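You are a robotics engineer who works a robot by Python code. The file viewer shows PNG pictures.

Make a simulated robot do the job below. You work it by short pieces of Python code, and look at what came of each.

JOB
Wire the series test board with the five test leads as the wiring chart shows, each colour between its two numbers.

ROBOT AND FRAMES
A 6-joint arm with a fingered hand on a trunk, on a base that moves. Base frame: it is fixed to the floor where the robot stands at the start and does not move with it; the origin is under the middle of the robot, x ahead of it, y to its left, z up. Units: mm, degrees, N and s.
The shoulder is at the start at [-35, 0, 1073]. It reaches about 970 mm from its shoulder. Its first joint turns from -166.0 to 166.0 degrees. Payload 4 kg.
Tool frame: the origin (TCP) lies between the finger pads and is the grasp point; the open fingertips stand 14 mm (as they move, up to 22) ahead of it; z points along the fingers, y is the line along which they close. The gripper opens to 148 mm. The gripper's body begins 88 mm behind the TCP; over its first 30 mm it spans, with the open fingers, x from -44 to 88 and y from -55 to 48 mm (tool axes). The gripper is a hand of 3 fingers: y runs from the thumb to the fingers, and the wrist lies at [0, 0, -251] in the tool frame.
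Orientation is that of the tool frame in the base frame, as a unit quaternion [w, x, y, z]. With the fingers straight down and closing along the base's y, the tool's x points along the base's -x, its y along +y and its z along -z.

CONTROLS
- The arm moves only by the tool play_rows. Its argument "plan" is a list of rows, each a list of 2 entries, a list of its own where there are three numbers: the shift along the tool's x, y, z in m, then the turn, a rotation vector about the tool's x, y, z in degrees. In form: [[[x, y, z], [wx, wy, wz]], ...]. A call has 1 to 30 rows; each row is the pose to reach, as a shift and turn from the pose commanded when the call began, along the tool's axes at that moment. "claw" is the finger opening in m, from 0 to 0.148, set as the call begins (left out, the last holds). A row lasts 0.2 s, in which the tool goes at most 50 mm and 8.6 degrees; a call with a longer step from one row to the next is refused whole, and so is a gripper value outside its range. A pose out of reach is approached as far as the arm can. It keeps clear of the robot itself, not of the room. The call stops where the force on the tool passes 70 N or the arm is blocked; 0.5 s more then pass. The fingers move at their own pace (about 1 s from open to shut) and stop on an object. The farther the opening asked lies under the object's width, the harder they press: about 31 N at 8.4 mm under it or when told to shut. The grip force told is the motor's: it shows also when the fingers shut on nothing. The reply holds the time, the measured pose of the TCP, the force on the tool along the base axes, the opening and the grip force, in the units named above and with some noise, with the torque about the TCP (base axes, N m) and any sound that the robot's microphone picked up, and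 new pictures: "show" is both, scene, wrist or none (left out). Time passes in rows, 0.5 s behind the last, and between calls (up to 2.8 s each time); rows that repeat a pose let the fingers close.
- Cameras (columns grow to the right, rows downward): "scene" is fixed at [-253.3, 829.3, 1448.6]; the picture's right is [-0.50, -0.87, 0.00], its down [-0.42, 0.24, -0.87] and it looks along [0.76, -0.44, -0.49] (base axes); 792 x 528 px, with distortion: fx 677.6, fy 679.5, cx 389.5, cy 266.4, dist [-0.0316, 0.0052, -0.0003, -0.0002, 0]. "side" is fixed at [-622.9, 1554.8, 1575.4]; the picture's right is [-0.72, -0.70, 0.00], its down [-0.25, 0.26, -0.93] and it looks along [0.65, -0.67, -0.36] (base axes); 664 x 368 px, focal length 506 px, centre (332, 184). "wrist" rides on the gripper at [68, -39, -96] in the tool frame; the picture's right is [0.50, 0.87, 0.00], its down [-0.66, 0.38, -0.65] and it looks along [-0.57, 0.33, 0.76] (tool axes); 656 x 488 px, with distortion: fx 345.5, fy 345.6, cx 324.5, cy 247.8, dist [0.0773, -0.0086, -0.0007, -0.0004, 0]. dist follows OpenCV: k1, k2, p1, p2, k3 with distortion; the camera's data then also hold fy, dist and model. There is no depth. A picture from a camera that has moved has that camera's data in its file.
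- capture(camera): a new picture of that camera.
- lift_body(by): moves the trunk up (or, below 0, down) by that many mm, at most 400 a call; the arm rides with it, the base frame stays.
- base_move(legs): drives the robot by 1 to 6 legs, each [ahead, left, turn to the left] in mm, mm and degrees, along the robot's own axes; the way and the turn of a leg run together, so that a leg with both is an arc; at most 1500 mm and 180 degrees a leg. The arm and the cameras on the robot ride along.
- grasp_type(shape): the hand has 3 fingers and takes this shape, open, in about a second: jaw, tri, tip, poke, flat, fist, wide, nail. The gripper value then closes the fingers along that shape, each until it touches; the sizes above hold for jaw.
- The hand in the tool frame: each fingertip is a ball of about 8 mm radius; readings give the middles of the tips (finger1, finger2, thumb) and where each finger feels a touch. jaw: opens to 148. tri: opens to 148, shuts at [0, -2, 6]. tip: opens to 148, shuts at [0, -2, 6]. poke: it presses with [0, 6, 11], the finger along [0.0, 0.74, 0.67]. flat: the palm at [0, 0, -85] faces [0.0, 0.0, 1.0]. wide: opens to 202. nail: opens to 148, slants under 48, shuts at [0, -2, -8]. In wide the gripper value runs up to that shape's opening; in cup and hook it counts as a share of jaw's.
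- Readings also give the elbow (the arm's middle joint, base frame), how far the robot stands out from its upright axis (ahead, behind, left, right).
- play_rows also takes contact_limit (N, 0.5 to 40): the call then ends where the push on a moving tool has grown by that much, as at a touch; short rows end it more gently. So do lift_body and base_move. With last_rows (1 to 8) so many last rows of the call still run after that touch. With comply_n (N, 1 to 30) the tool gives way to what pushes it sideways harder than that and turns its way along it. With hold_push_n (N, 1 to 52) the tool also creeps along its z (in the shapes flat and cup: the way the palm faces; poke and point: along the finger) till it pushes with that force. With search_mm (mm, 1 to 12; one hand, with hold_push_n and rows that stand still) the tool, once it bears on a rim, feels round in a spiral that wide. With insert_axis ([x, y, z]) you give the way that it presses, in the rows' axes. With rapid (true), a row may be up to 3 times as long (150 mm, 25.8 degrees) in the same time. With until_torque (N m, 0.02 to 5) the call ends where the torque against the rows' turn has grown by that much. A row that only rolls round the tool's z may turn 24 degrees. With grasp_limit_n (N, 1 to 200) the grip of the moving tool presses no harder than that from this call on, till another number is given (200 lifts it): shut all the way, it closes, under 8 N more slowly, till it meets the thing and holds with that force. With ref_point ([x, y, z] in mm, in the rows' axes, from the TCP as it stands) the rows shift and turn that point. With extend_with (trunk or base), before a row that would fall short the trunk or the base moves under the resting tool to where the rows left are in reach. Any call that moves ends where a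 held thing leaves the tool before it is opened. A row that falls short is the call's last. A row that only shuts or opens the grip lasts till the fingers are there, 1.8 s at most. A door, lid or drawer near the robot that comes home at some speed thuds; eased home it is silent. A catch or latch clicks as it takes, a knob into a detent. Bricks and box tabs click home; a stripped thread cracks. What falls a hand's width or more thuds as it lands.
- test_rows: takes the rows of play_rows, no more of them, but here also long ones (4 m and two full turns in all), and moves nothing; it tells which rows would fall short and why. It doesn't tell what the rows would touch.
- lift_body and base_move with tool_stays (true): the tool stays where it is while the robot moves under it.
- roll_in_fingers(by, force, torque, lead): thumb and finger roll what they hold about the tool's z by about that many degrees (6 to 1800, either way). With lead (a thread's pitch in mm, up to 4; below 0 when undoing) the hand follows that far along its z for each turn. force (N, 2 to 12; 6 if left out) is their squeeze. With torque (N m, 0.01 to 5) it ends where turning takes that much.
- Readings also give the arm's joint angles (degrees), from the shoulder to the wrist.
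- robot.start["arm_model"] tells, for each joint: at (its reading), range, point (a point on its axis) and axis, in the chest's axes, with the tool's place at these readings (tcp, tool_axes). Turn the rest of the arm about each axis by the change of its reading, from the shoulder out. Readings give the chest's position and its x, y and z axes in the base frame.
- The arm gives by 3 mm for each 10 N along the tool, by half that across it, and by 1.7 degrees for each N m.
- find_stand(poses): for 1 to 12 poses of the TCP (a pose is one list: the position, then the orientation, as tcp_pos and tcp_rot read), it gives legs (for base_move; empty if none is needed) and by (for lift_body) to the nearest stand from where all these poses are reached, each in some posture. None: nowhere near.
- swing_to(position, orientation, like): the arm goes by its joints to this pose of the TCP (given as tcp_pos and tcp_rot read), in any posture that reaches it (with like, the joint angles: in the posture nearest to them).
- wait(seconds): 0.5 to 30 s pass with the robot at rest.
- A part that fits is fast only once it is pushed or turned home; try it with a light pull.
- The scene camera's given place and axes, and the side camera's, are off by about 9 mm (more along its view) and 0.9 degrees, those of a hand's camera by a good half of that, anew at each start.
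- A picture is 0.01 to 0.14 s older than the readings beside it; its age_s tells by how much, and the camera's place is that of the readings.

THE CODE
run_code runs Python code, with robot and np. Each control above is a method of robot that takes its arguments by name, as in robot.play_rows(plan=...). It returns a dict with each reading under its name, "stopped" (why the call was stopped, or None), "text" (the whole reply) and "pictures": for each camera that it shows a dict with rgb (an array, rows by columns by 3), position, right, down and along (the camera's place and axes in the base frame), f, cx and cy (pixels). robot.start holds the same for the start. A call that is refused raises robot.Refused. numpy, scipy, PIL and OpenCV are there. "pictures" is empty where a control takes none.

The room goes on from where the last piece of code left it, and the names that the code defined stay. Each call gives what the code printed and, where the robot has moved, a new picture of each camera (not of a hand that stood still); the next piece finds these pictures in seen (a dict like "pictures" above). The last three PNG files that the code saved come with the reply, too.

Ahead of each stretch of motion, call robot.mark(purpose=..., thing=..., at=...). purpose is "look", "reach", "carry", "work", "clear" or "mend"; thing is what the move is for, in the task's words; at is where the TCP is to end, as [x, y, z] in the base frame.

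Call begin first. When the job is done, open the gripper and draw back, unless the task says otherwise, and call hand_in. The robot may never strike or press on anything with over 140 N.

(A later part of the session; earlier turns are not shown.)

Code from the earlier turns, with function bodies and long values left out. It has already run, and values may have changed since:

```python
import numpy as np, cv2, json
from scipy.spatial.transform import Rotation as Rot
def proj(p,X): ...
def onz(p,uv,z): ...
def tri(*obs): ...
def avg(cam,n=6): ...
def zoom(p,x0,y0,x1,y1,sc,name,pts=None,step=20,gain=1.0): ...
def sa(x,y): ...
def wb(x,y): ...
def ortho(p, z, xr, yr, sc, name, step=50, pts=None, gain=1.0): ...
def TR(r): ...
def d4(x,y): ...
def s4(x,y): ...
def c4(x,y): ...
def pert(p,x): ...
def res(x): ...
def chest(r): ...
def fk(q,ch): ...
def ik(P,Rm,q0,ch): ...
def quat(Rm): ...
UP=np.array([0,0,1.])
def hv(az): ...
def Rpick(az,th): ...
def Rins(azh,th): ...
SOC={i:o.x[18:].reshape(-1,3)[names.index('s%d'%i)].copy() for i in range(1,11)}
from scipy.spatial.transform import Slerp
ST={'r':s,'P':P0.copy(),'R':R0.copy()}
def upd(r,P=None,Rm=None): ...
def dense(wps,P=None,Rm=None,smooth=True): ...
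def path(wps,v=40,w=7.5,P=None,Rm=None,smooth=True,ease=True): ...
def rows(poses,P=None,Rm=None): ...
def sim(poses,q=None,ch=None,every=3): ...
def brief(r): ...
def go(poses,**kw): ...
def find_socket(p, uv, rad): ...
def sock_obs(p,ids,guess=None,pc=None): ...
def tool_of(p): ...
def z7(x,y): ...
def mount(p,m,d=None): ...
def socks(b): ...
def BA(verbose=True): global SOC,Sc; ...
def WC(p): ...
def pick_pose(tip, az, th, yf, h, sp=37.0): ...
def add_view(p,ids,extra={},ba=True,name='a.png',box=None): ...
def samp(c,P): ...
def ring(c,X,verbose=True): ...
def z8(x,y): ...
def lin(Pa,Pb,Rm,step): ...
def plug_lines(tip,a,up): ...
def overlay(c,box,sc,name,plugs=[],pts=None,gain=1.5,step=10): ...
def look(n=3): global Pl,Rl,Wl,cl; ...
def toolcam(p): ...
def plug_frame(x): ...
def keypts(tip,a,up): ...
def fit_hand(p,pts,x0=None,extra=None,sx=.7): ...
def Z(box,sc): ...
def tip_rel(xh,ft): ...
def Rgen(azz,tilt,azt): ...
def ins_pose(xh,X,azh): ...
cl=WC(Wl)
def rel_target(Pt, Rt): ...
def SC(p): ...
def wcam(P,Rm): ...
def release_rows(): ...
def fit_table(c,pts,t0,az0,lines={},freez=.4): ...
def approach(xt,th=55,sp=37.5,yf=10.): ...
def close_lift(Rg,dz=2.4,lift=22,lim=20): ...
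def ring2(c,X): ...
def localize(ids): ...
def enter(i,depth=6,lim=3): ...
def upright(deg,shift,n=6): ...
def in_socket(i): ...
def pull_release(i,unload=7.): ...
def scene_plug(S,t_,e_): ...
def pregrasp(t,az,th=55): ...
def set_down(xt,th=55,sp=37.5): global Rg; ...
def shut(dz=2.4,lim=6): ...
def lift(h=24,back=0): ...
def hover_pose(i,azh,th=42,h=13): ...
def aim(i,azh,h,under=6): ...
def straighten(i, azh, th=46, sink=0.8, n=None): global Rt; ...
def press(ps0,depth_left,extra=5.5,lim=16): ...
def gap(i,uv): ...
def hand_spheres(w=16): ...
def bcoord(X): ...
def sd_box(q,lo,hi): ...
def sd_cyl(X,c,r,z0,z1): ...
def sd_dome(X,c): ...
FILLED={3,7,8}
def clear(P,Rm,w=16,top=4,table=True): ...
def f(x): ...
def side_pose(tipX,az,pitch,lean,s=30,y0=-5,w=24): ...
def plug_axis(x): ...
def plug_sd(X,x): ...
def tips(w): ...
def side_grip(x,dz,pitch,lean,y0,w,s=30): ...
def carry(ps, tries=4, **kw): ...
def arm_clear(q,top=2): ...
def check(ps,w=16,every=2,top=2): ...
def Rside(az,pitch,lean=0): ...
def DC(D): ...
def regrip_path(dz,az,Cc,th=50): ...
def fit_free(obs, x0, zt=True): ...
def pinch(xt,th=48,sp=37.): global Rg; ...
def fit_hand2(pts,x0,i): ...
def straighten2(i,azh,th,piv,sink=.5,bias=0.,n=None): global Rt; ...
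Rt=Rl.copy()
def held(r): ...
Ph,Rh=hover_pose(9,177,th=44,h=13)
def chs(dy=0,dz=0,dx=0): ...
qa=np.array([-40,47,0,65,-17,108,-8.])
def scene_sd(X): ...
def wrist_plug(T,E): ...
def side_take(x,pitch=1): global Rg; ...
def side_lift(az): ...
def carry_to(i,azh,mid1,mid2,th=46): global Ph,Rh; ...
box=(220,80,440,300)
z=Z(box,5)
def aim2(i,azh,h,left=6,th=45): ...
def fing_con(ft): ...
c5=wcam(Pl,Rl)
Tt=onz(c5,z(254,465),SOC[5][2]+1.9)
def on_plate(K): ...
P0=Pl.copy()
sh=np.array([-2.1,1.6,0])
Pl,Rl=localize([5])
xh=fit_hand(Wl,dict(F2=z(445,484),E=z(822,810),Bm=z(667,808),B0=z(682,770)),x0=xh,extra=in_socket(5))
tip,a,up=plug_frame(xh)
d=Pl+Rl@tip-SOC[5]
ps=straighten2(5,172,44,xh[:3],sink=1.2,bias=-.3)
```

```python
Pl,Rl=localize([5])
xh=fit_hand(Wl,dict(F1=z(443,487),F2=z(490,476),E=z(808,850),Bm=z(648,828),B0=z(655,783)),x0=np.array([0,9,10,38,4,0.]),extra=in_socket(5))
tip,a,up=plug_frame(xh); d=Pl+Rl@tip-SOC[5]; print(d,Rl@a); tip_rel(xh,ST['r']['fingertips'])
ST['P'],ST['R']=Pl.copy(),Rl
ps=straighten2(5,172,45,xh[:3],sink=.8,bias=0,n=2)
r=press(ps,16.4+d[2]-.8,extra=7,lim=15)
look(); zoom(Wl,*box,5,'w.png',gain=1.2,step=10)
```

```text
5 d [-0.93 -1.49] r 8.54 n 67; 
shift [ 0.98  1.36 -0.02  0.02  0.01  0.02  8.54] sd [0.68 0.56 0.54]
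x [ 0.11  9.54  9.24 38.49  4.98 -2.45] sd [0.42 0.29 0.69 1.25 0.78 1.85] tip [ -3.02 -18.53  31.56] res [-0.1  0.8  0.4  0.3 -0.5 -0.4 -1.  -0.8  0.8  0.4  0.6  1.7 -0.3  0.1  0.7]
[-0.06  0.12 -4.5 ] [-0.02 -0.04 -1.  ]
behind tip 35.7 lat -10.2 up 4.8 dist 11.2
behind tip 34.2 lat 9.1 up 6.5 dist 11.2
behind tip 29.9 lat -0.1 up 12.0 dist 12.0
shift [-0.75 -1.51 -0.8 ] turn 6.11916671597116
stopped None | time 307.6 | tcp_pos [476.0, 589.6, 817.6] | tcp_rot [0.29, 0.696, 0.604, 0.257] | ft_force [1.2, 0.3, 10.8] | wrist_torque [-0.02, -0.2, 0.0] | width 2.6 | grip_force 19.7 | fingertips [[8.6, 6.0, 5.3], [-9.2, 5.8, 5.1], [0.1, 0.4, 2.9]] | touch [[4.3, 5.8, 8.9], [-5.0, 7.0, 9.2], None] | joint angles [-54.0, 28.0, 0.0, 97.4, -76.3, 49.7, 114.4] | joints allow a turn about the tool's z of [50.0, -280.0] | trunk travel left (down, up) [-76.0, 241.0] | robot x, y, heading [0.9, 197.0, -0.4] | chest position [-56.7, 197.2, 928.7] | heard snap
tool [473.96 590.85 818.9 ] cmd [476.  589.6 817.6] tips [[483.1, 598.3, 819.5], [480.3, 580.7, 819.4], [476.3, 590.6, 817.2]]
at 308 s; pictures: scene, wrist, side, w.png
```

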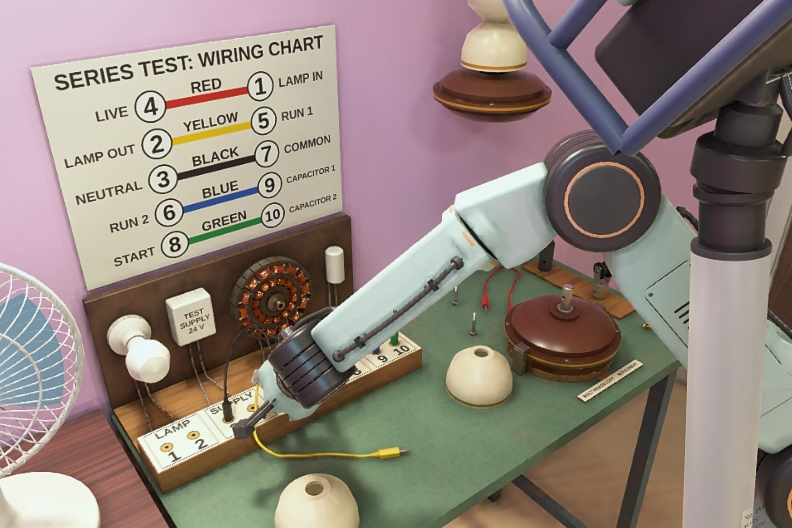

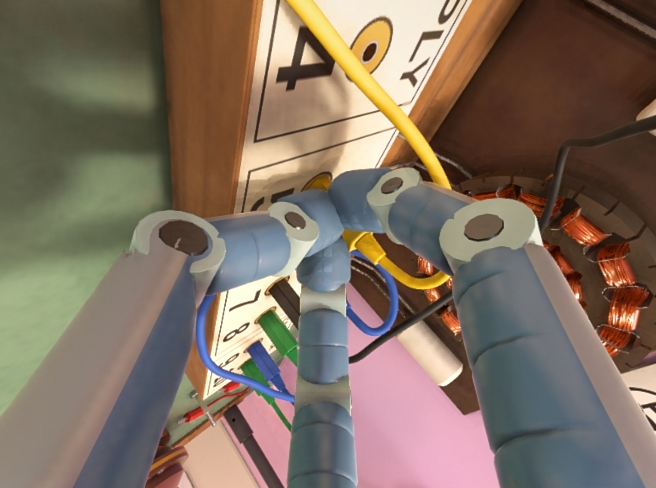

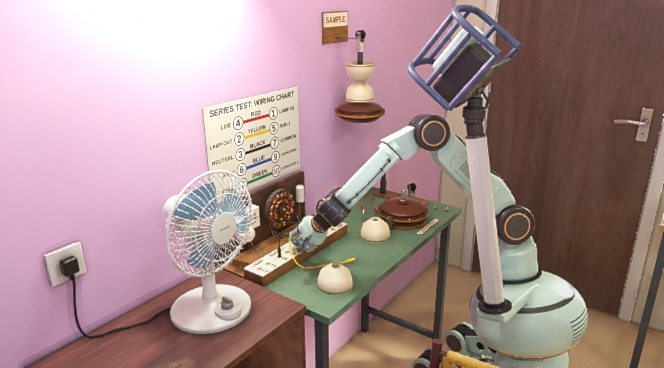

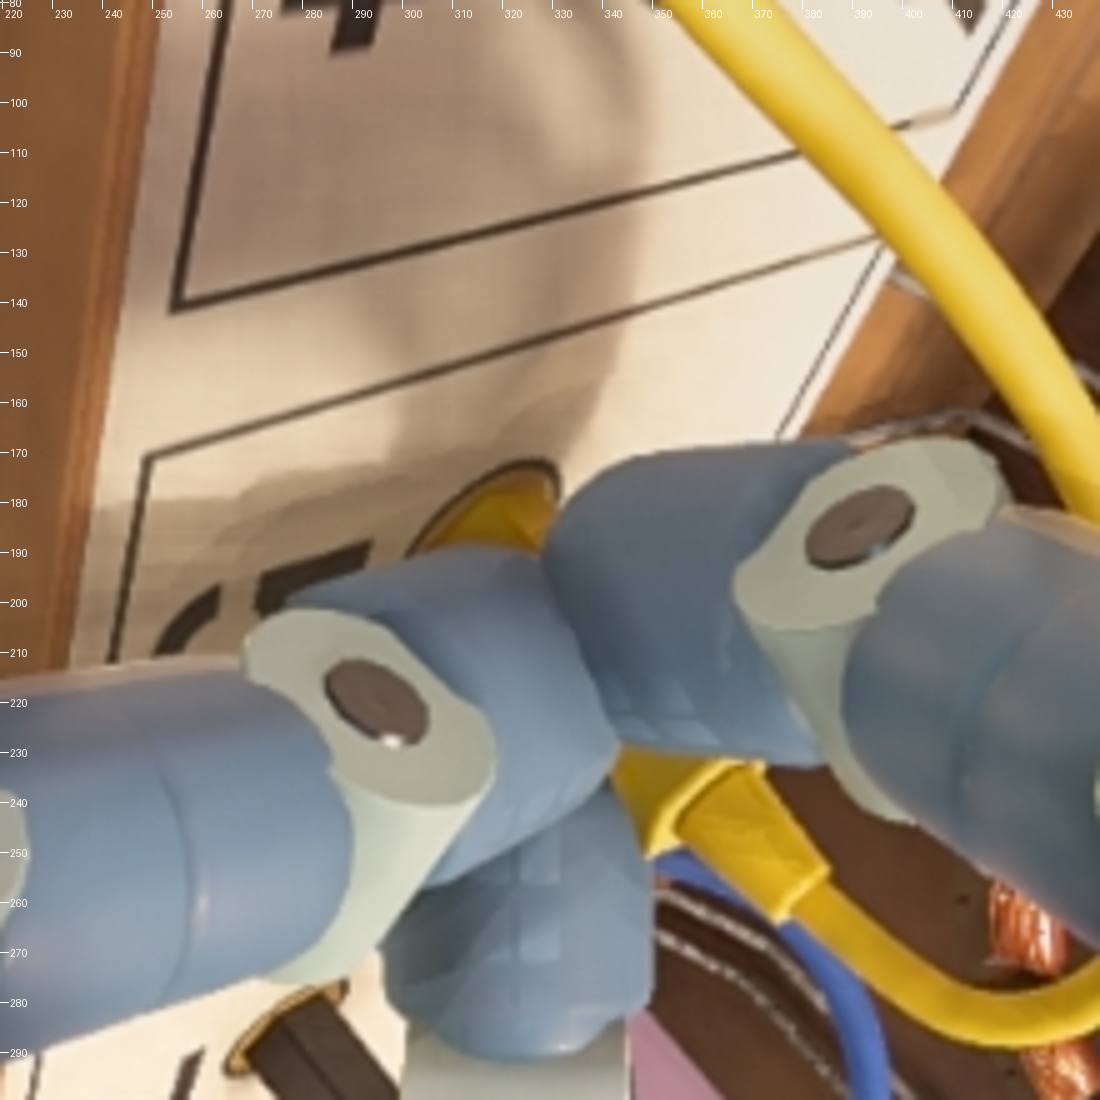

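```python
robot.mark(purpose='work',thing='light pull on the yellow plug in socket 5',at=(ST['P']+UP*3).tolist())
r=pull_release(5,unload=9.)
FILLED.add(5)
look()
S=avg('scene',6); zoom(S,230,380,430,490,8,'s_z.png',step=10,gain=1.2)
```

```text
stopped None | time 308.9 | tcp_pos [477.5, 589.7, 821.4] | tcp_rot [0.288, 0.697, 0.605, 0.253] | ft_force [1.6, 0.0, -0.2] | wrist_torque [0.02, 0.0, 0.05] | width 1.7 | grip_force 19.6 | fingertips [[9.4, 3.5, 5.4], [-9.9, 3.5, 4.7], [-0.1, -1.1, 1.9]] | touch [None, [-5.7, 5.2, 9.3], None] | joint angles [-54.0, 27.6, 0.0, 97.1, -75.1, 49.8, 112.9] | joints allow a turn about the tool's z of [60.0, -280.0] | trunk travel left (down, up) [-76.0, 241.0] | robot x, y, heading [0.9, 197.0, -0.4] | chest position [-55.9, 197.7, 928.7]
stopped None | time 310.4 | tcp_pos [451.3, 593.0, 847.4] | tcp_rot [0.288, 0.697, 0.605, 0.254] | ft_force [-0.3, 0.1, 0.0] | wrist_torque [-0.01, -0.02, 0.01] | width 8.1 | grip_force 0.0 | fingertips [[10.6, 6.2, 5.9], [-11.1, 6.4, 6.4], [0.0, -12.9, 6.4]] | joint angles [-57.2, 24.3, 0.0, 99.1, -73.0, 52.7, 112.4] | joints allow a turn about the tool's z of [60.0, -280.0] | trunk travel left (down, up) [-76.0, 241.0] | robot x, y, heading [0.9, 197.0, -0.4] | chest position [-56.2, 197.7, 928.7]
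tool [449.46 592.67 847.03] cmd [451.75 593.32 846.4 ] tips [[459.4, 602.0, 847.3], [456.9, 580.4, 847.0], [445.0, 593.4, 833.4]]
at 310 s; pictures: scene, wrist, side, s_z.png
```

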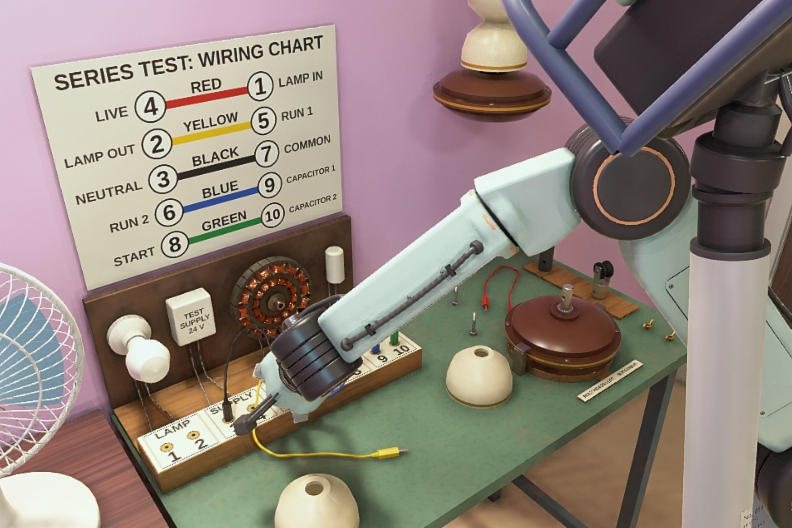

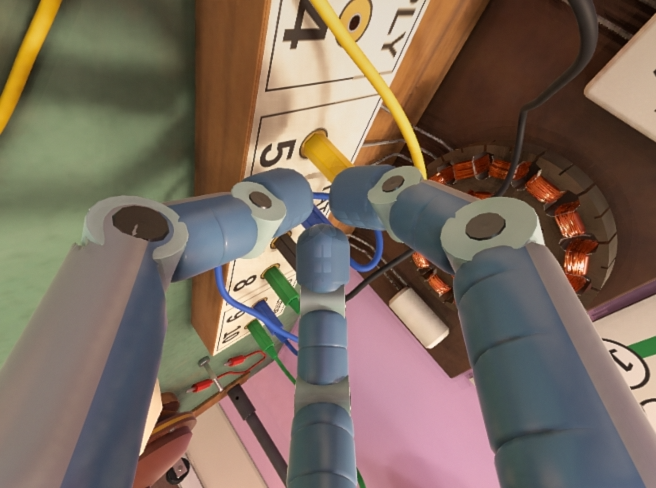

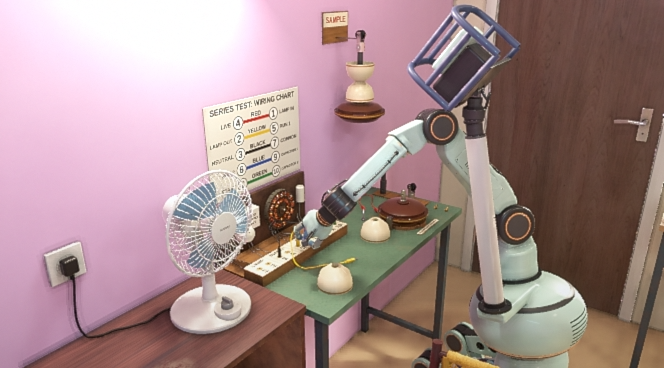

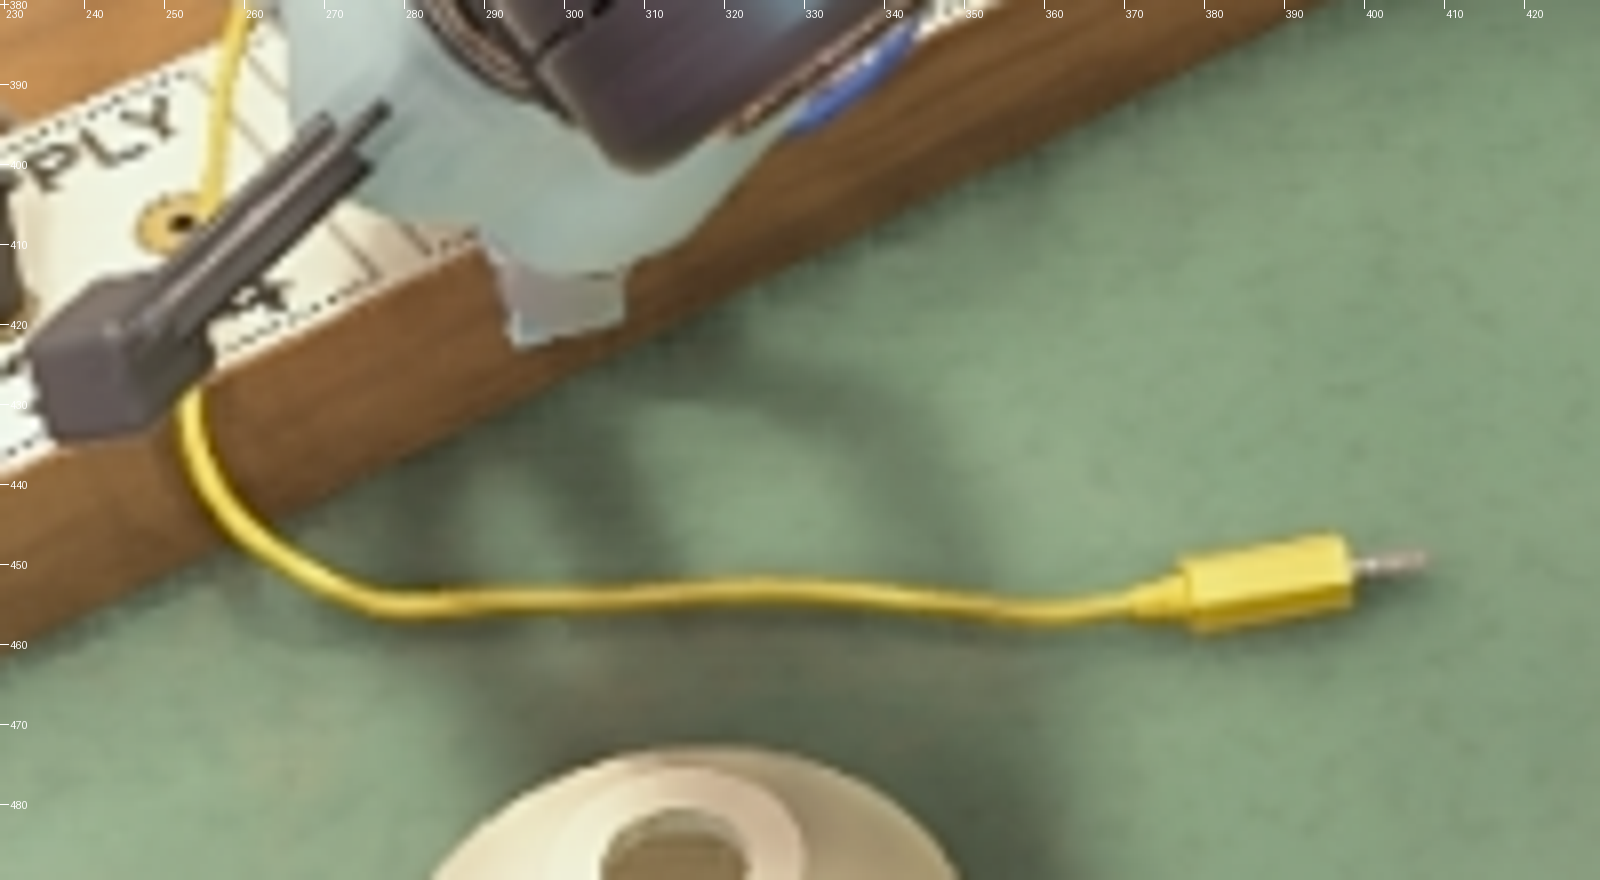

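```python
t,az=scene_plug(S,(407.8,448.7),(370.3,454.6))
for th in(46,50,54):
    Pg_,Rg_=pick_pose(t,az,th,8,8,37.5); print(th,clear(Pg_,Rg_,w=17,top=3),ik(Pg_+UP*20,Rg_,qa,chest(ST['r']))[0].round())
Pp,Rq=pregrasp(t,az,46)
sl=Slerp([0,1],Rot.from_matrix(np.array([ST['R'],Rq])))
wps=[(np.array([418,580,858.]),sl(.25).as_matrix()),(Pp+[8,14,22],sl(.78).as_matrix()),(Pp,Rq)]
ps=path(wps,v=22,w=7.5); o=check(ps,w=22,every=3)
ok=min(clear(p_,r_,w=22,top=1)[0][0] for p_,r_ in ps); print(ok,max(q[5] for q,_ in o))
if ok>10 and max(q[5] for q,_ in o)<114.5:
    robot.mark(purpose='reach',thing='second plug of the yellow test lead',at=pick_pose(t,az,50,8,8,37.5)[0].tolist())
    r=go(ps,claw=0.022)
    look()
    box=(240,60,440,260); overlay(cl,box,6,'w.png',plugs=[(t,hv(az),UP)])
```

```text
tip [332.07 469.58 766.7 ] end [347.85 520.16 766.7 ] az -107.3 len 53.0
46 [(15.7, 'dome2', 'f1'), (48.1, 'plate', 'f2'), (67.4, 'lamp', 'wrist')] [-50.  44.   0.  68. -24. 104. -16.]
50 [(13.5, 'dome2', 'f1'), (46.3, 'plate', 'f2'), (57.8, 'plug3', 'wrist')] [-50.  47.   0.  64. -26. 109. -16.]
54 [(11.0, 'dome2', 'f1'), (41.8, 'plate', 'palm'), (46.4, 'plug3', 'wrist')] [-51.  50.   0.  60. -27. 113. -17.]
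0 [449. 592. 847.] [-57.  24.  98. -70.  52. 108.] dq5 [(21.3, 'plug5', 'f1'), (22.2, 'plate', 'th')] [(147, 'dome2', 'fore')] 
3 [426. 583. 855.] [-56.  22.  94. -50.  54.  75.] dq12 [(42.7, 'plug5', 'f1'), (43.8, 'plate', 'f1')] [(187, 'dome2', 'fore')] 
6 [404. 571. 852.] [-54.  24.  87. -34.  64.  46.] dq9 [(51.1, 'plate', 'f1'), (63.0, 'plug5', 'f2')] [(207, 'dome2', 'fore')] 
9 [383. 558. 844.] [-52.  29.  79. -26.  77.  24.] dq7 [(59.8, 'plate', 'f2'), (64.6, 'dome2', 'f1')] [(180, 'lamp', 'fore')] 
12 [363. 545. 835.] [-52.  36.  70. -22.  92.   6.] dq6 [(42.0, 'dome2', 'f1'), (66.8, 'plate', 'f2')] [(140, 'lamp', 'fore')] 
15 [353. 532. 819.] [-51.  45.  62. -23. 105. -11.] dq6 [(21.8, 'dome2', 'f1'), (47.8, 'plate', 'f2')] [(89, 'lamp', 'fore')] 
17 [350. 528. 812.] [-51.  48.  59. -25. 110. -17.] dq2 [(14.9, 'dome2', 'f1'), (42.7, 'plate', 'f2')] [(73, 'lamp', 'fore')] 
14.9 109.68992755758171
stopped None | time 314.4 | tcp_pos [349.7, 527.9, 813.0] | tcp_rot [-0.057, 0.138, 0.911, -0.384] | ft_force [0.4, -0.4, -1.1] | wrist_torque [0.0, 0.01, 0.01] | width 21.7 | grip_force 0.1 | fingertips [[15.3, 10.3, 5.5], [-15.9, 8.9, 6.2], [0.2, -19.1, 6.2]] | joint angles [-51.3, 47.3, 0.0, 59.8, -24.5, 108.9, -16.7] | joints allow a turn about the tool's z of [180.0, -150.0] | trunk travel left (down, up) [-76.0, 241.0] | robot x, y, heading [0.9, 197.0, -0.4] | chest position [-56.2, 197.6, 928.7]
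tool [347.29 528.18 813.42] cmd [350.35 528.17 812.25] tips [[333.7, 535.8, 802.2], [363.0, 525.2, 802.8], [341.8, 511.3, 822.8]]
at 314 s; pictures: scene, wrist, side, w.png
```

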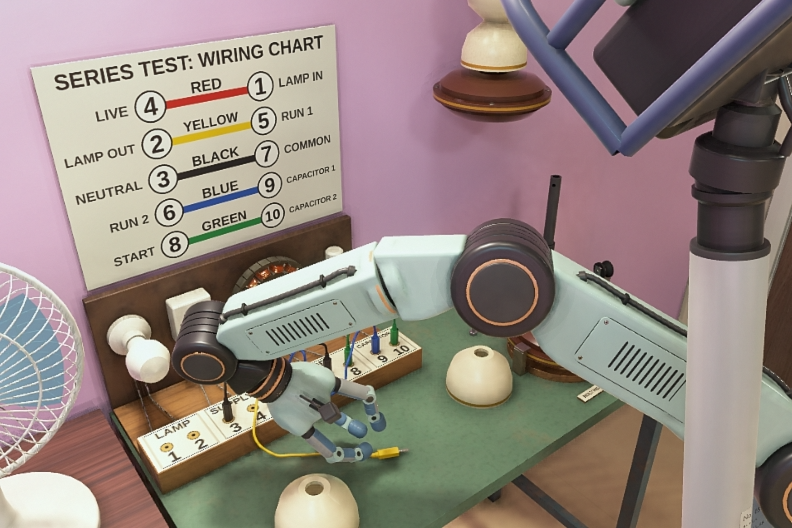

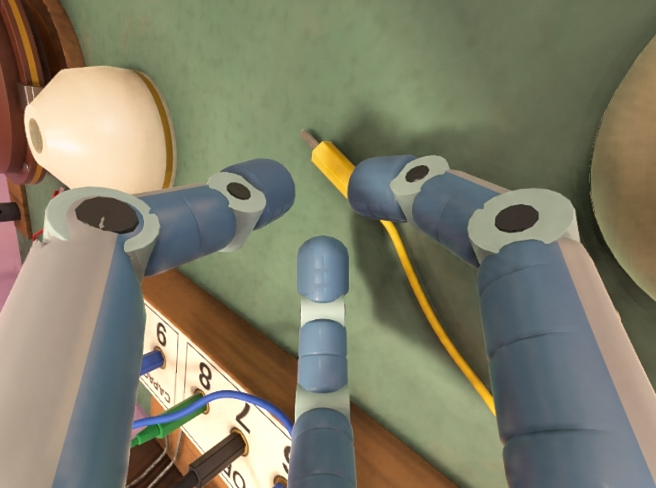

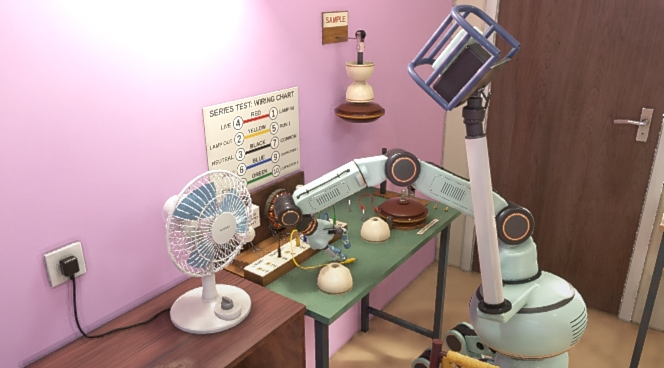

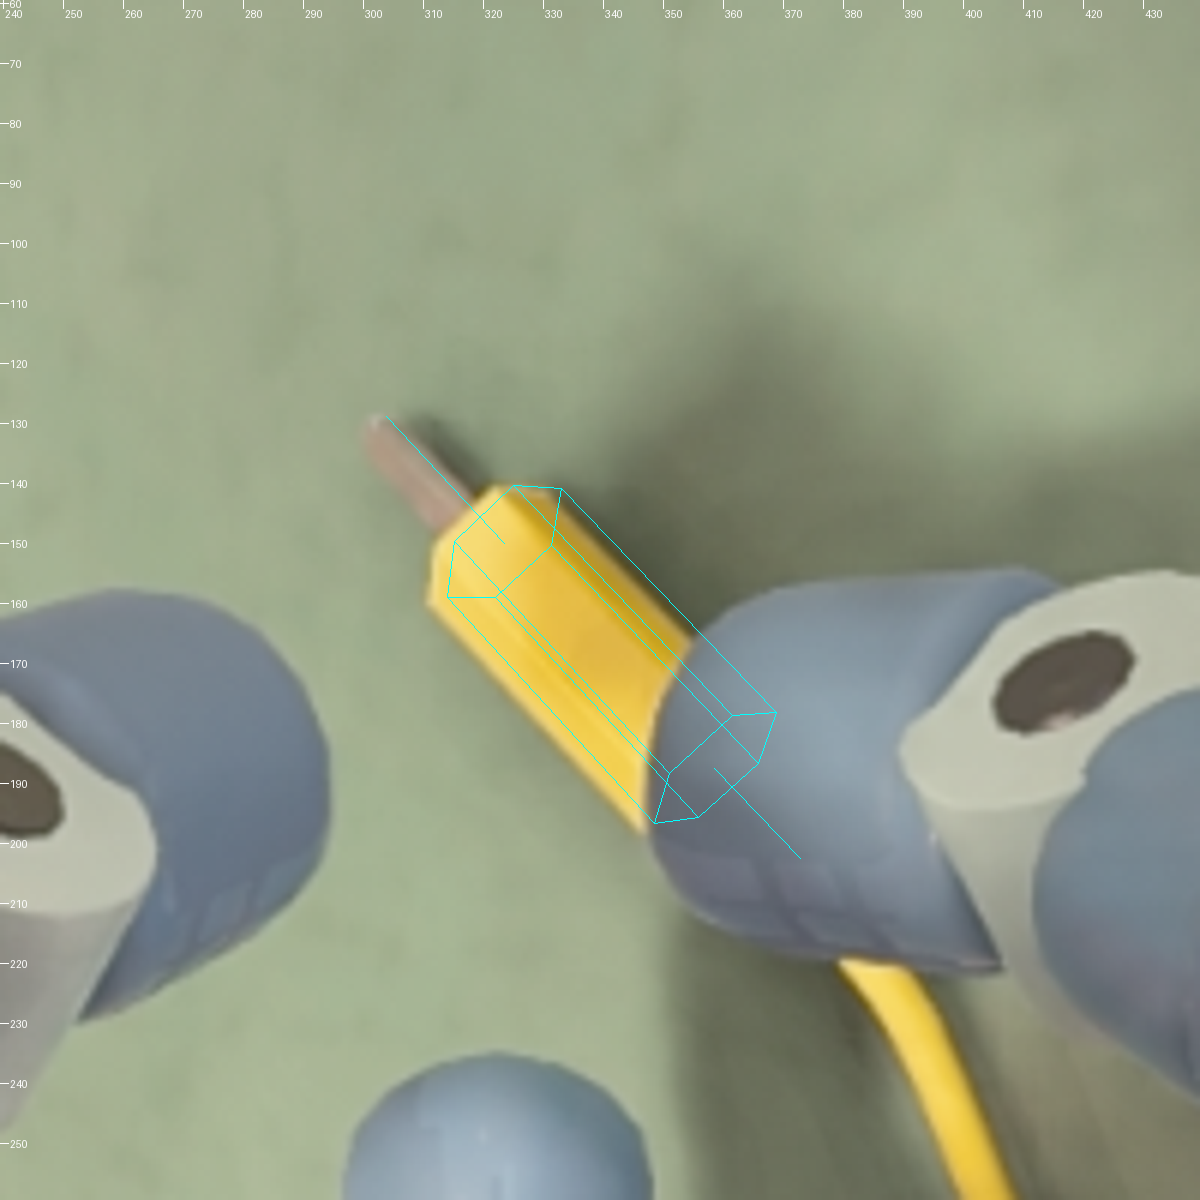

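```python
z=Z(box,6)
xt,fr=fit_table(cl,dict(T=z(381,434),F0=z(434,543),F1=z(497,484),F2=z(545,489),Fm=z(427,601),Bm=z(641,833)),t,az)
r=pinch(xt,49,37.5)
r=shut(2.6)
robot.mark(purpose='carry',thing='yellow plug to socket 2',at=hover_pose(2,185)[0].tolist())
r=lift(18,0)
look(); zoom(Wl,240,100,440,300,5,'w.png',gain=1.2,step=10)
ps=carry_to(2,185,(368,555,848),(418,695,868)); o=check(ps,w=5,every=4)
```

```text
table fit [ 332.57  467.47  767.04 -107.34   -0.57] res [ 0.5 -0.3  0.9  0.5 -0.5  1.3 -0.2  0.6  1.2 -0.2 -1.4 -2.   0.9 -0.  -0.1]
stopped None | time 316.1 | tcp_pos [345.6, 501.9, 780.7] | tcp_rot [-0.064, 0.138, 0.899, -0.411] | ft_force [-0.6, -0.4, 0.0] | wrist_torque [-0.01, -0.01, 0.03] | width 17.8 | grip_force 0.0 | fingertips [[14.3, 7.7, 6.2], [-13.7, 7.7, 6.1], [-0.8, -16.8, 5.6]] | joint angles [-49.5, 48.3, 0.0, 65.1, -25.3, 106.0, -15.6] | joints allow a turn about the tool's z of [180.0, -150.0] | trunk travel left (down, up) [-76.0, 241.0] | robot x, y, heading [0.9, 197.0, -0.4] | chest position [-56.2, 197.6, 928.7]
stopped stopped in row 7: the force on the tool changed by as much as was asked; the commanded pose now lies on the row's line, as far along as the tool got | time 318.1 | tcp_pos [345.8, 502.0, 779.3] | tcp_rot [-0.065, 0.139, 0.899, -0.411] | ft_force [-0.6, -0.5, 3.3] | wrist_torque [0.05, 0.03, -0.06] | width 16.1 | grip_force 0.2 | fingertips [[13.7, 7.1, 5.7], [-15.6, 7.2, 5.7], [-0.8, -16.8, 5.6]] | touch [[15.6, 13.7, 12.3], [-16.6, 15.3, 11.1], None] | joint angles [-49.5, 48.6, 0.0, 64.8, -25.2, 106.0, -15.6] | joints allow a turn about the tool's z of [180.0, -150.0] | trunk travel left (down, up) [-76.0, 241.0] | robot x, y, heading [0.9, 197.0, -0.4] | chest position [-56.4, 197.5, 928.7] | stopped in row 7 the force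 on the tool changed by as much as was asked; the commanded pose now lies on the row's line, as far along as the tool got
stopped None | time 320.1 | tcp_pos [345.5, 501.9, 776.0] | tcp_rot [-0.064, 0.138, 0.899, -0.411] | ft_force [-0.4, 1.8, 4.3] | mean force [0.84, 0.84, 4.56] | wrist_torque [-0.04, 0.05, 0.02] | width 4.0 | grip_force 6.5 | fingertips [[10.2, 2.7, 6.7], [-11.0, 3.3, 5.3], [0.0, -6.2, 4.8]] | touch [[4.9, 3.5, 7.4], [-6.8, 3.3, 6.8], [-0.2, -1.0, 7.0]] | joint angles [-49.5, 48.7, 0.0, 64.9, -25.3, 105.8, -15.5] | joints allow a turn about the tool's z of [180.0, -150.0] | trunk travel left (down, up) [-76.0, 241.0] | robot x, y, heading [0.9, 197.0, -0.4] | chest position [-56.3, 197.6, 928.7]
stopped stopped in row 4: the held thing left the tool; the commanded pose is now the measured one | time 321.2 | tcp_pos [346.0, 502.9, 781.6] | tcp_rot [-0.065, 0.138, 0.899, -0.411] | ft_force [-0.6, -0.7, -0.3] | wrist_torque [0.01, -0.03, 0.01] | width 4.1 | grip_force 6.5 | fingertips [[8.5, 3.4, 5.9], [-11.1, 4.1, 4.9], [-0.2, -5.4, 4.0]] | touch [[5.4, 3.4, 7.0], [-4.9, 3.6, 7.6], None] | joint angles [-49.6, 48.2, 0.0, 65.1, -25.2, 106.1, -15.6] | joints allow a turn about the tool's z of [180.0, -150.0] | trunk travel left (down, up) [-76.0, 241.0] | robot x, y, heading [0.9, 197.0, -0.4] | chest position [-56.2, 197.7, 928.7] | stopped in row 4 the held thing left the tool; the commanded pose is now the measured one
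tool [343.06 503.27 780.23] cmd [346.  502.9 781.6] tips [[334.3, 503.7, 773.8], [353.3, 498.9, 773.9], [341.3, 497.0, 781.7]]
0 [346. 503. 783.] [-50.  48.  64. -25. 107. -16.] dq1 [(20.1, 'dome2', 'f1'), (45.0, 'plate', 'f2')] [(64, 'lamp', 'fore')] 
4 [352. 518. 816.] [-50.  39.  70. -23.  97.  -4.] dq4 [(31.2, 'dome2', 'f1'), (56.0, 'plate', 'f2')] [(109, 'lamp', 'fore')] 
8 [365. 548. 842.] [-52.  30.  77. -23.  83.  12.] dq4 [(54.1, 'dome2', 'f1'), (76.8, 'plate', 'f2')] [(172, 'lamp', 'fore')] 
12 [386. 606. 855.] [-55.  27.  80. -28.  69.  32.] dq6 [(63.8, 'plate', 'f2'), (64.6, 'dome2', 'th')] [(205, 'lamp', 'fore')] 
16 [411. 674. 865.] [-60.  29.  80. -42.  57.  59.] dq7 [(46.7, 'plug3', 'f2'), (54.2, 'plate', 'f1')] [(207, 'dome2', 'fore')] 
20 [450. 723. 852.] [-62.  35.  78. -64.  51.  91.] dq7 [(28.2, 'plug3', 'f2'), (30.4, 'plate', 'th')] [(161, 'dome2', 'fore')] 
21 [455. 727. 849.] [-62.  36.  77. -66.  51.  94.] dq3 [(28.1, 'plate', 'th'), (28.4, 'plug3', 'f2')] [(156, 'dome2', 'fore')]
at 321 s; pictures: scene, wrist, side, w.png
```

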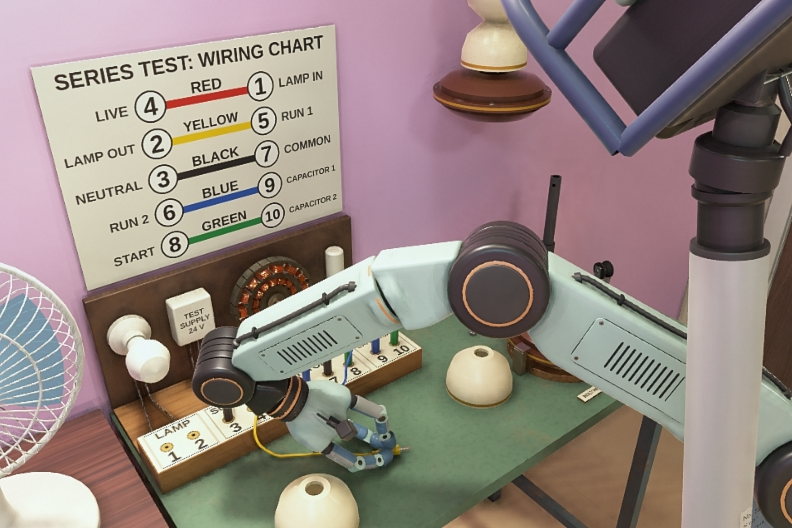

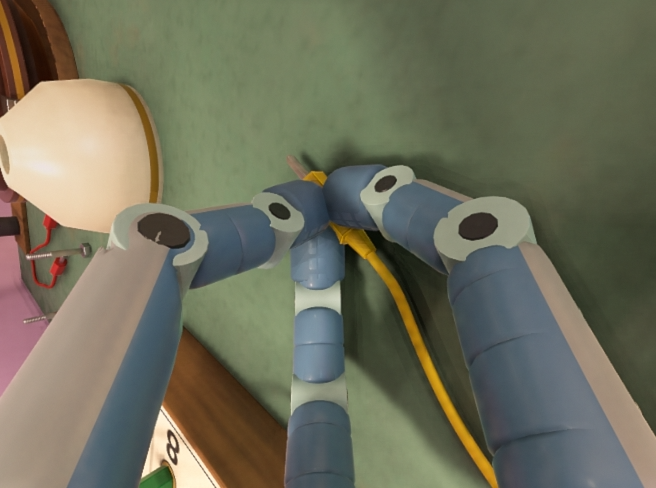

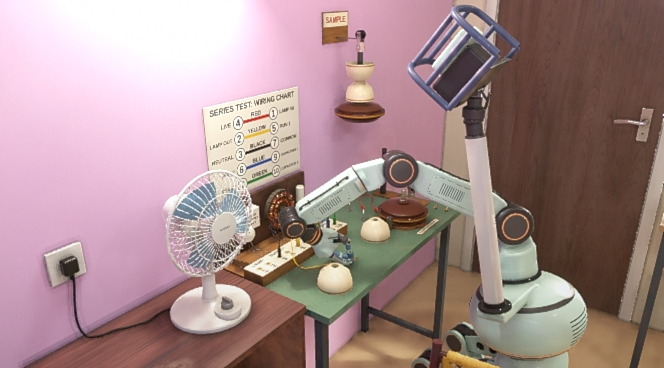

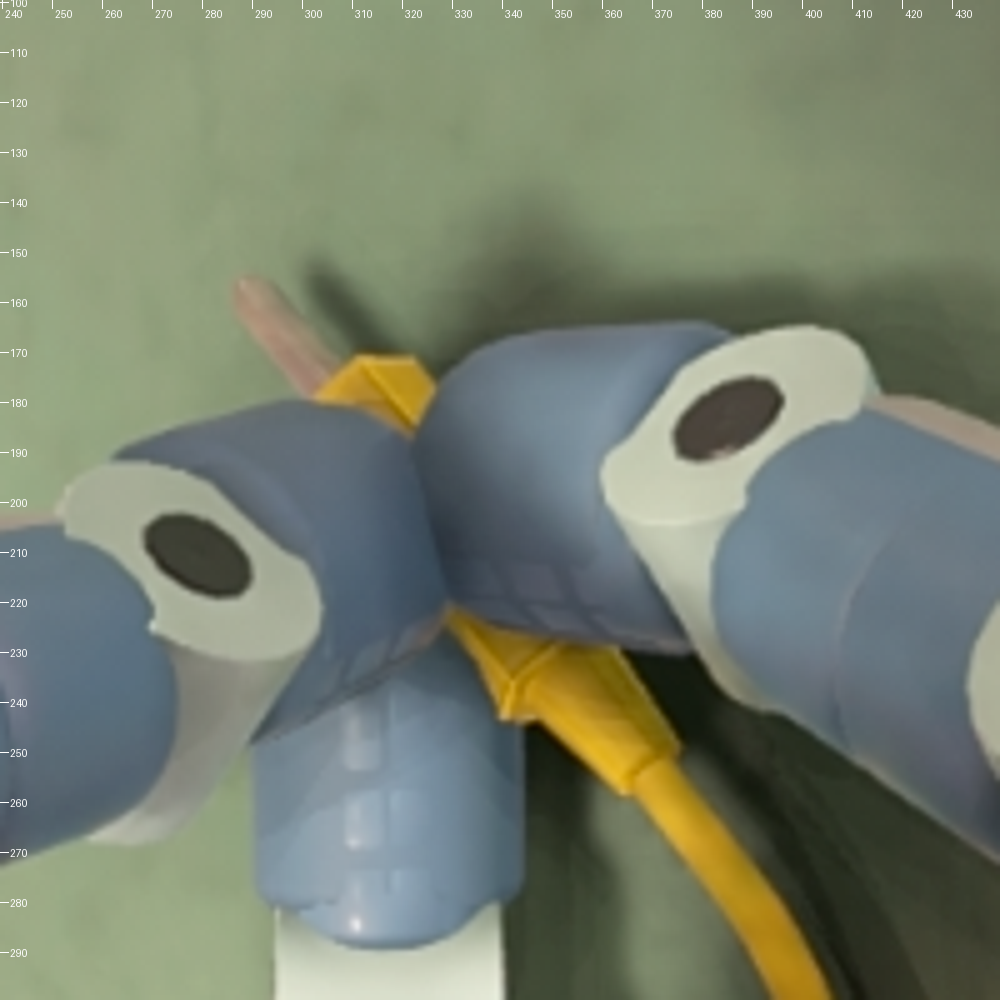

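```python
ps=carry_to(2,183,(368,555,855),(415,700,878))
robot.mark(purpose='carry',thing='yellow plug to socket 2',at=Ph.tolist())
r=go(ps[:4])
if held(r) and not r.get('stopped'): r=go(ps[4:])
look(); box=(220,80,440,300); zoom(Wl,*box,5,'w.png',gain=1.2,step=10)
```

```text
stopped None | time 322.6 | tcp_pos [347.6, 509.3, 810.2] | tcp_rot [-0.025, 0.21, 0.915, -0.344] | ft_force [-0.1, 0.0, 0.2] | wrist_torque [0.01, -0.02, 0.01] | width 4.1 | grip_force 6.3 | fingertips [[8.5, 3.4, 5.9], [-11.1, 4.1, 4.9], [-0.2, -5.4, 4.0]] | touch [[3.8, 2.9, 7.9], [-4.5, 4.1, 7.8], None] | joint angles [-49.9, 40.9, 0.0, 69.7, -23.2, 100.1, -7.5] | joints allow a turn about the tool's z of [180.0, -160.0] | trunk travel left (down, up) [-76.0, 241.0] | robot x, y, heading [0.9, 197.0, -0.4] | chest position [-56.2, 197.7, 928.7]
stopped None | time 326.5 | tcp_pos [454.6, 725.2, 849.2] | tcp_rot [0.258, 0.64, 0.67, 0.273] | ft_force [-0.4, -0.3, 0.0] | wrist_torque [0.0, 0.01, 0.0] | width 4.1 | grip_force 5.4 | fingertips [[8.5, 3.4, 5.9], [-11.1, 4.1, 4.9], [-0.2, -5.4, 4.0]] | touch [[4.4, 3.1, 7.6], [-5.2, 4.1, 7.3], None] | joint angles [-62.1, 36.9, 0.0, 76.5, -65.5, 52.7, 95.3] | joints allow a turn about the tool's z of [70.0, -260.0] | trunk travel left (down, up) [-76.0, 241.0] | robot x, y, heading [0.9, 197.0, -0.4] | chest position [-56.1, 197.7, 928.7]
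tool [453.42 727.01 849.89] cmd [454.91 727.77 849.24] tips [[459.6, 735.8, 848.1], [460.3, 716.2, 849.2], [452.3, 726.8, 843.3]]
at 326 s; pictures: scene, wrist, side, w.png
```

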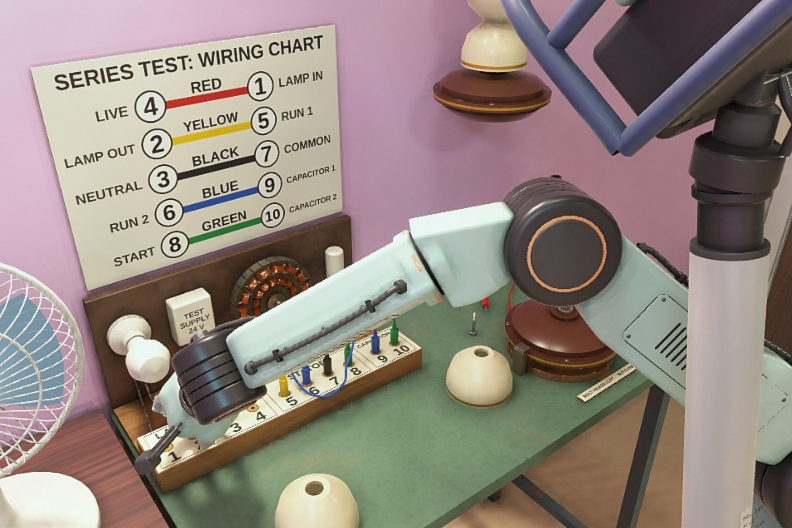

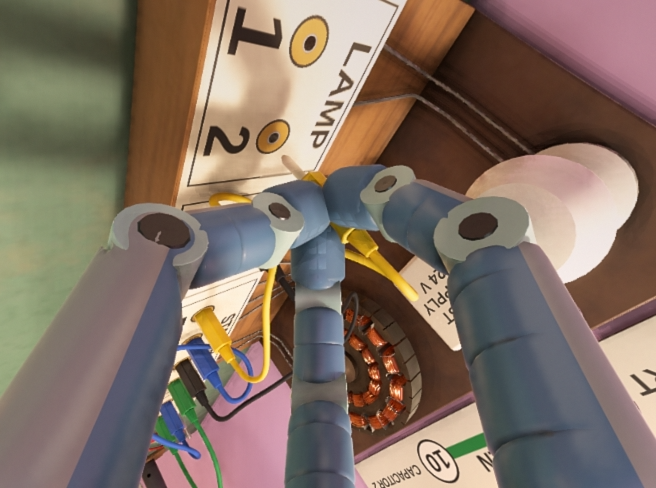

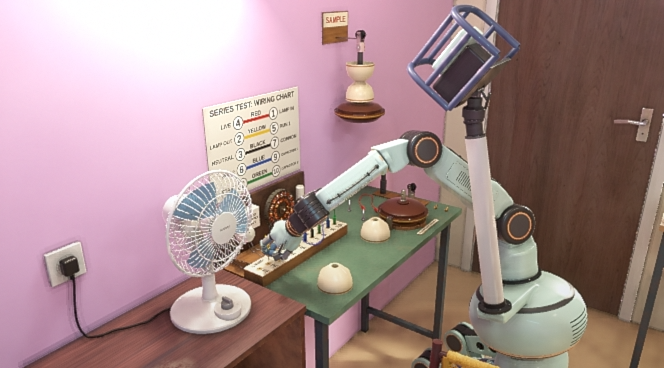

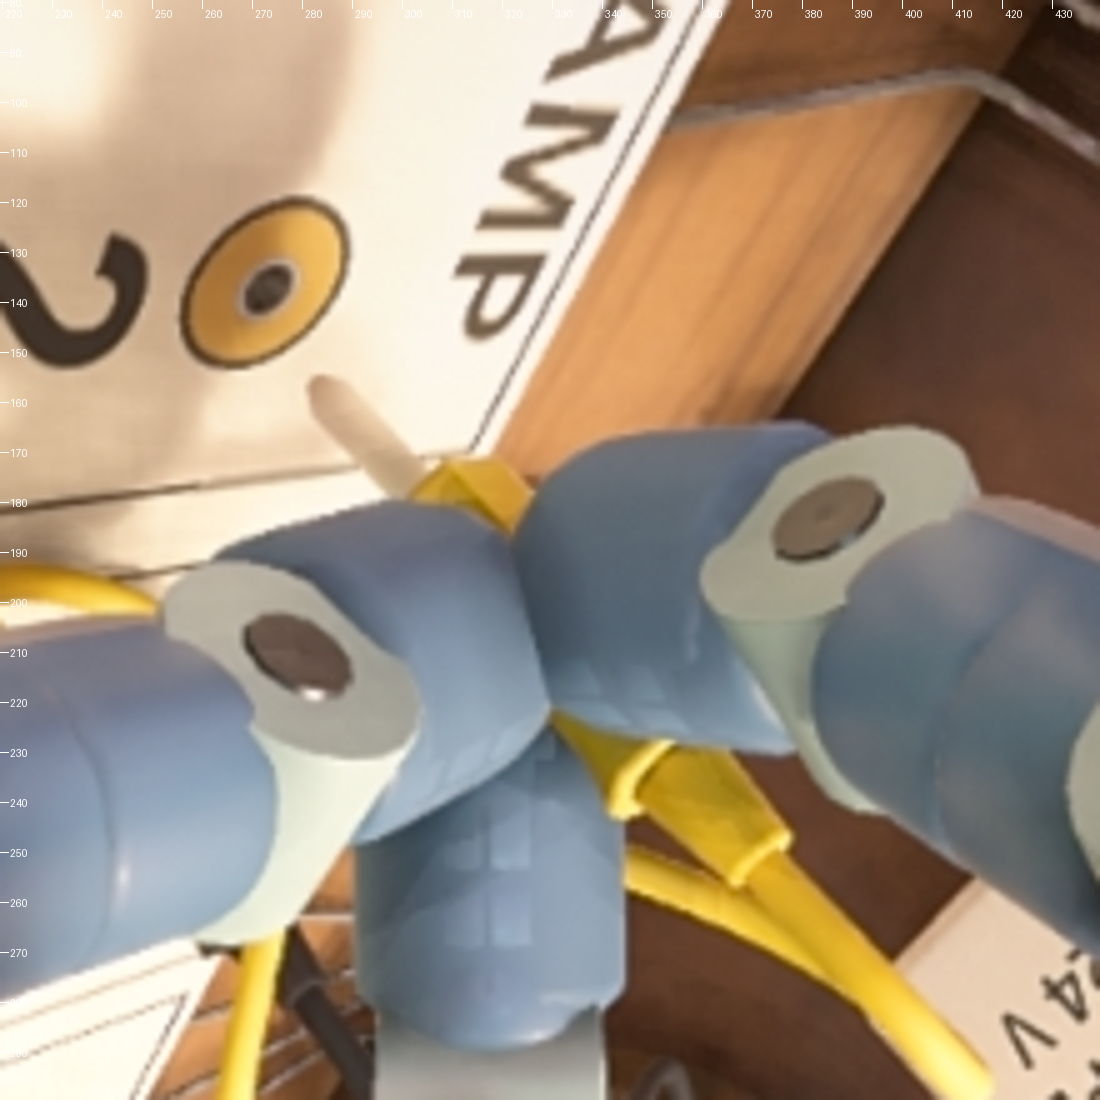

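```python
z=Z(box,5)
xh=fit_hand(Wl,dict(T=z(327,394),F1=z(447,460),F2=z(494,457),E=z(762,857),Bm=z(612,820),B0=z(620,770)),x0=np.array([0,8,9,46,0,0.]),extra=fing_con(ST['r']['fingertips']))
tip_rel(xh,ST['r']['fingertips'])
Pl,Rl=localize([1,2]); tip,a,up=plug_frame(xh); print(Pl+Rl@tip-SOC[2],Rl@a)
ST['P'],ST['R']=Pl.copy(),Rl
Pa,Ra=aim2(2,183,4.0,left=1.5,th=46)
r=go(path([(Pa,Ra)],v=4,w=2.5))
look(); zoom(Wl,*box,5,'w.png',gain=1.2,step=10)
Pc_=ST['P'].copy(); Pl,Rl=localize([1,2]); print(Pl,Pc_,Pl+Rl@tip-SOC[2],Rl@a)
```

```text
x [-0.31  7.86  9.89 43.37  0.75 -0.32] sd [0.4  0.28 0.67 0.76 0.53 1.74] tip [ -0.78 -18.31  34.61] res [-0.3  0.2 -0.3  0.4  1.2 -0.   0.5 -0.3 -1.6 -1.3  0.6  1.1 -0.   0.3 -0.  -0.6]
behind tip 35.6 lat -8.8 up 5.9 dist 10.6
behind tip 36.5 lat 10.8 up 6.3 dist 12.5
behind tip 30.4 lat -0.3 up 13.4 dist 13.4
1 d [-0.18 -0.76] r 8.47 n 72; 2 d [-0.27 -0.66] r 8.50 n 72; 
shift [-0.11  0.79  0.28 -0.02  0.01  0.04  8.52] sd [0.33 0.3  0.35]
[-3.64 -0.65 11.53] [-0.04 -0.01 -1.  ]
stopped None | time 327.6 | tcp_pos [457.4, 726.9, 841.6] | tcp_rot [0.263, 0.637, 0.669, 0.279] | ft_force [0.2, 0.2, -0.5] | wrist_torque [0.0, 0.0, 0.02] | width 4.1 | grip_force 6.2 | fingertips [[8.5, 3.4, 5.9], [-11.1, 4.1, 4.9], [-0.2, -5.4, 4.0]] | touch [[4.1, 3.0, 7.4], [-5.2, 3.6, 8.0], None] | joint angles [-62.0, 37.6, 0.0, 77.1, -67.7, 52.2, 97.5] | joints allow a turn about the tool's z of [70.0, -270.0] | trunk travel left (down, up) [-76.0, 241.0] | robot x, y, heading [0.9, 197.0, -0.4] | chest position [-56.2, 197.6, 928.7]
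tool [454.37 726.59 841.54] cmd [456.33 728.4  842.46] tips [[460.5, 735.4, 839.8], [461.3, 715.8, 841.0], [453.4, 726.4, 834.9]]
1 d [-1.71 -1.83] r 8.44 n 72; 2 d [-1.66 -1.57] r 8.50 n 66; 
shift [ 0.93  1.89  0.65  0.07 -0.   -0.01  8.53] sd [0.33 0.29 0.34]
[455.29 728.52 842.12] [456.33 728.4  842.46] [-1.04 -0.02  3.67] [-0.02 -0.01 -1.  ]
at 328 s; pictures: scene, wrist, side, w.png
```

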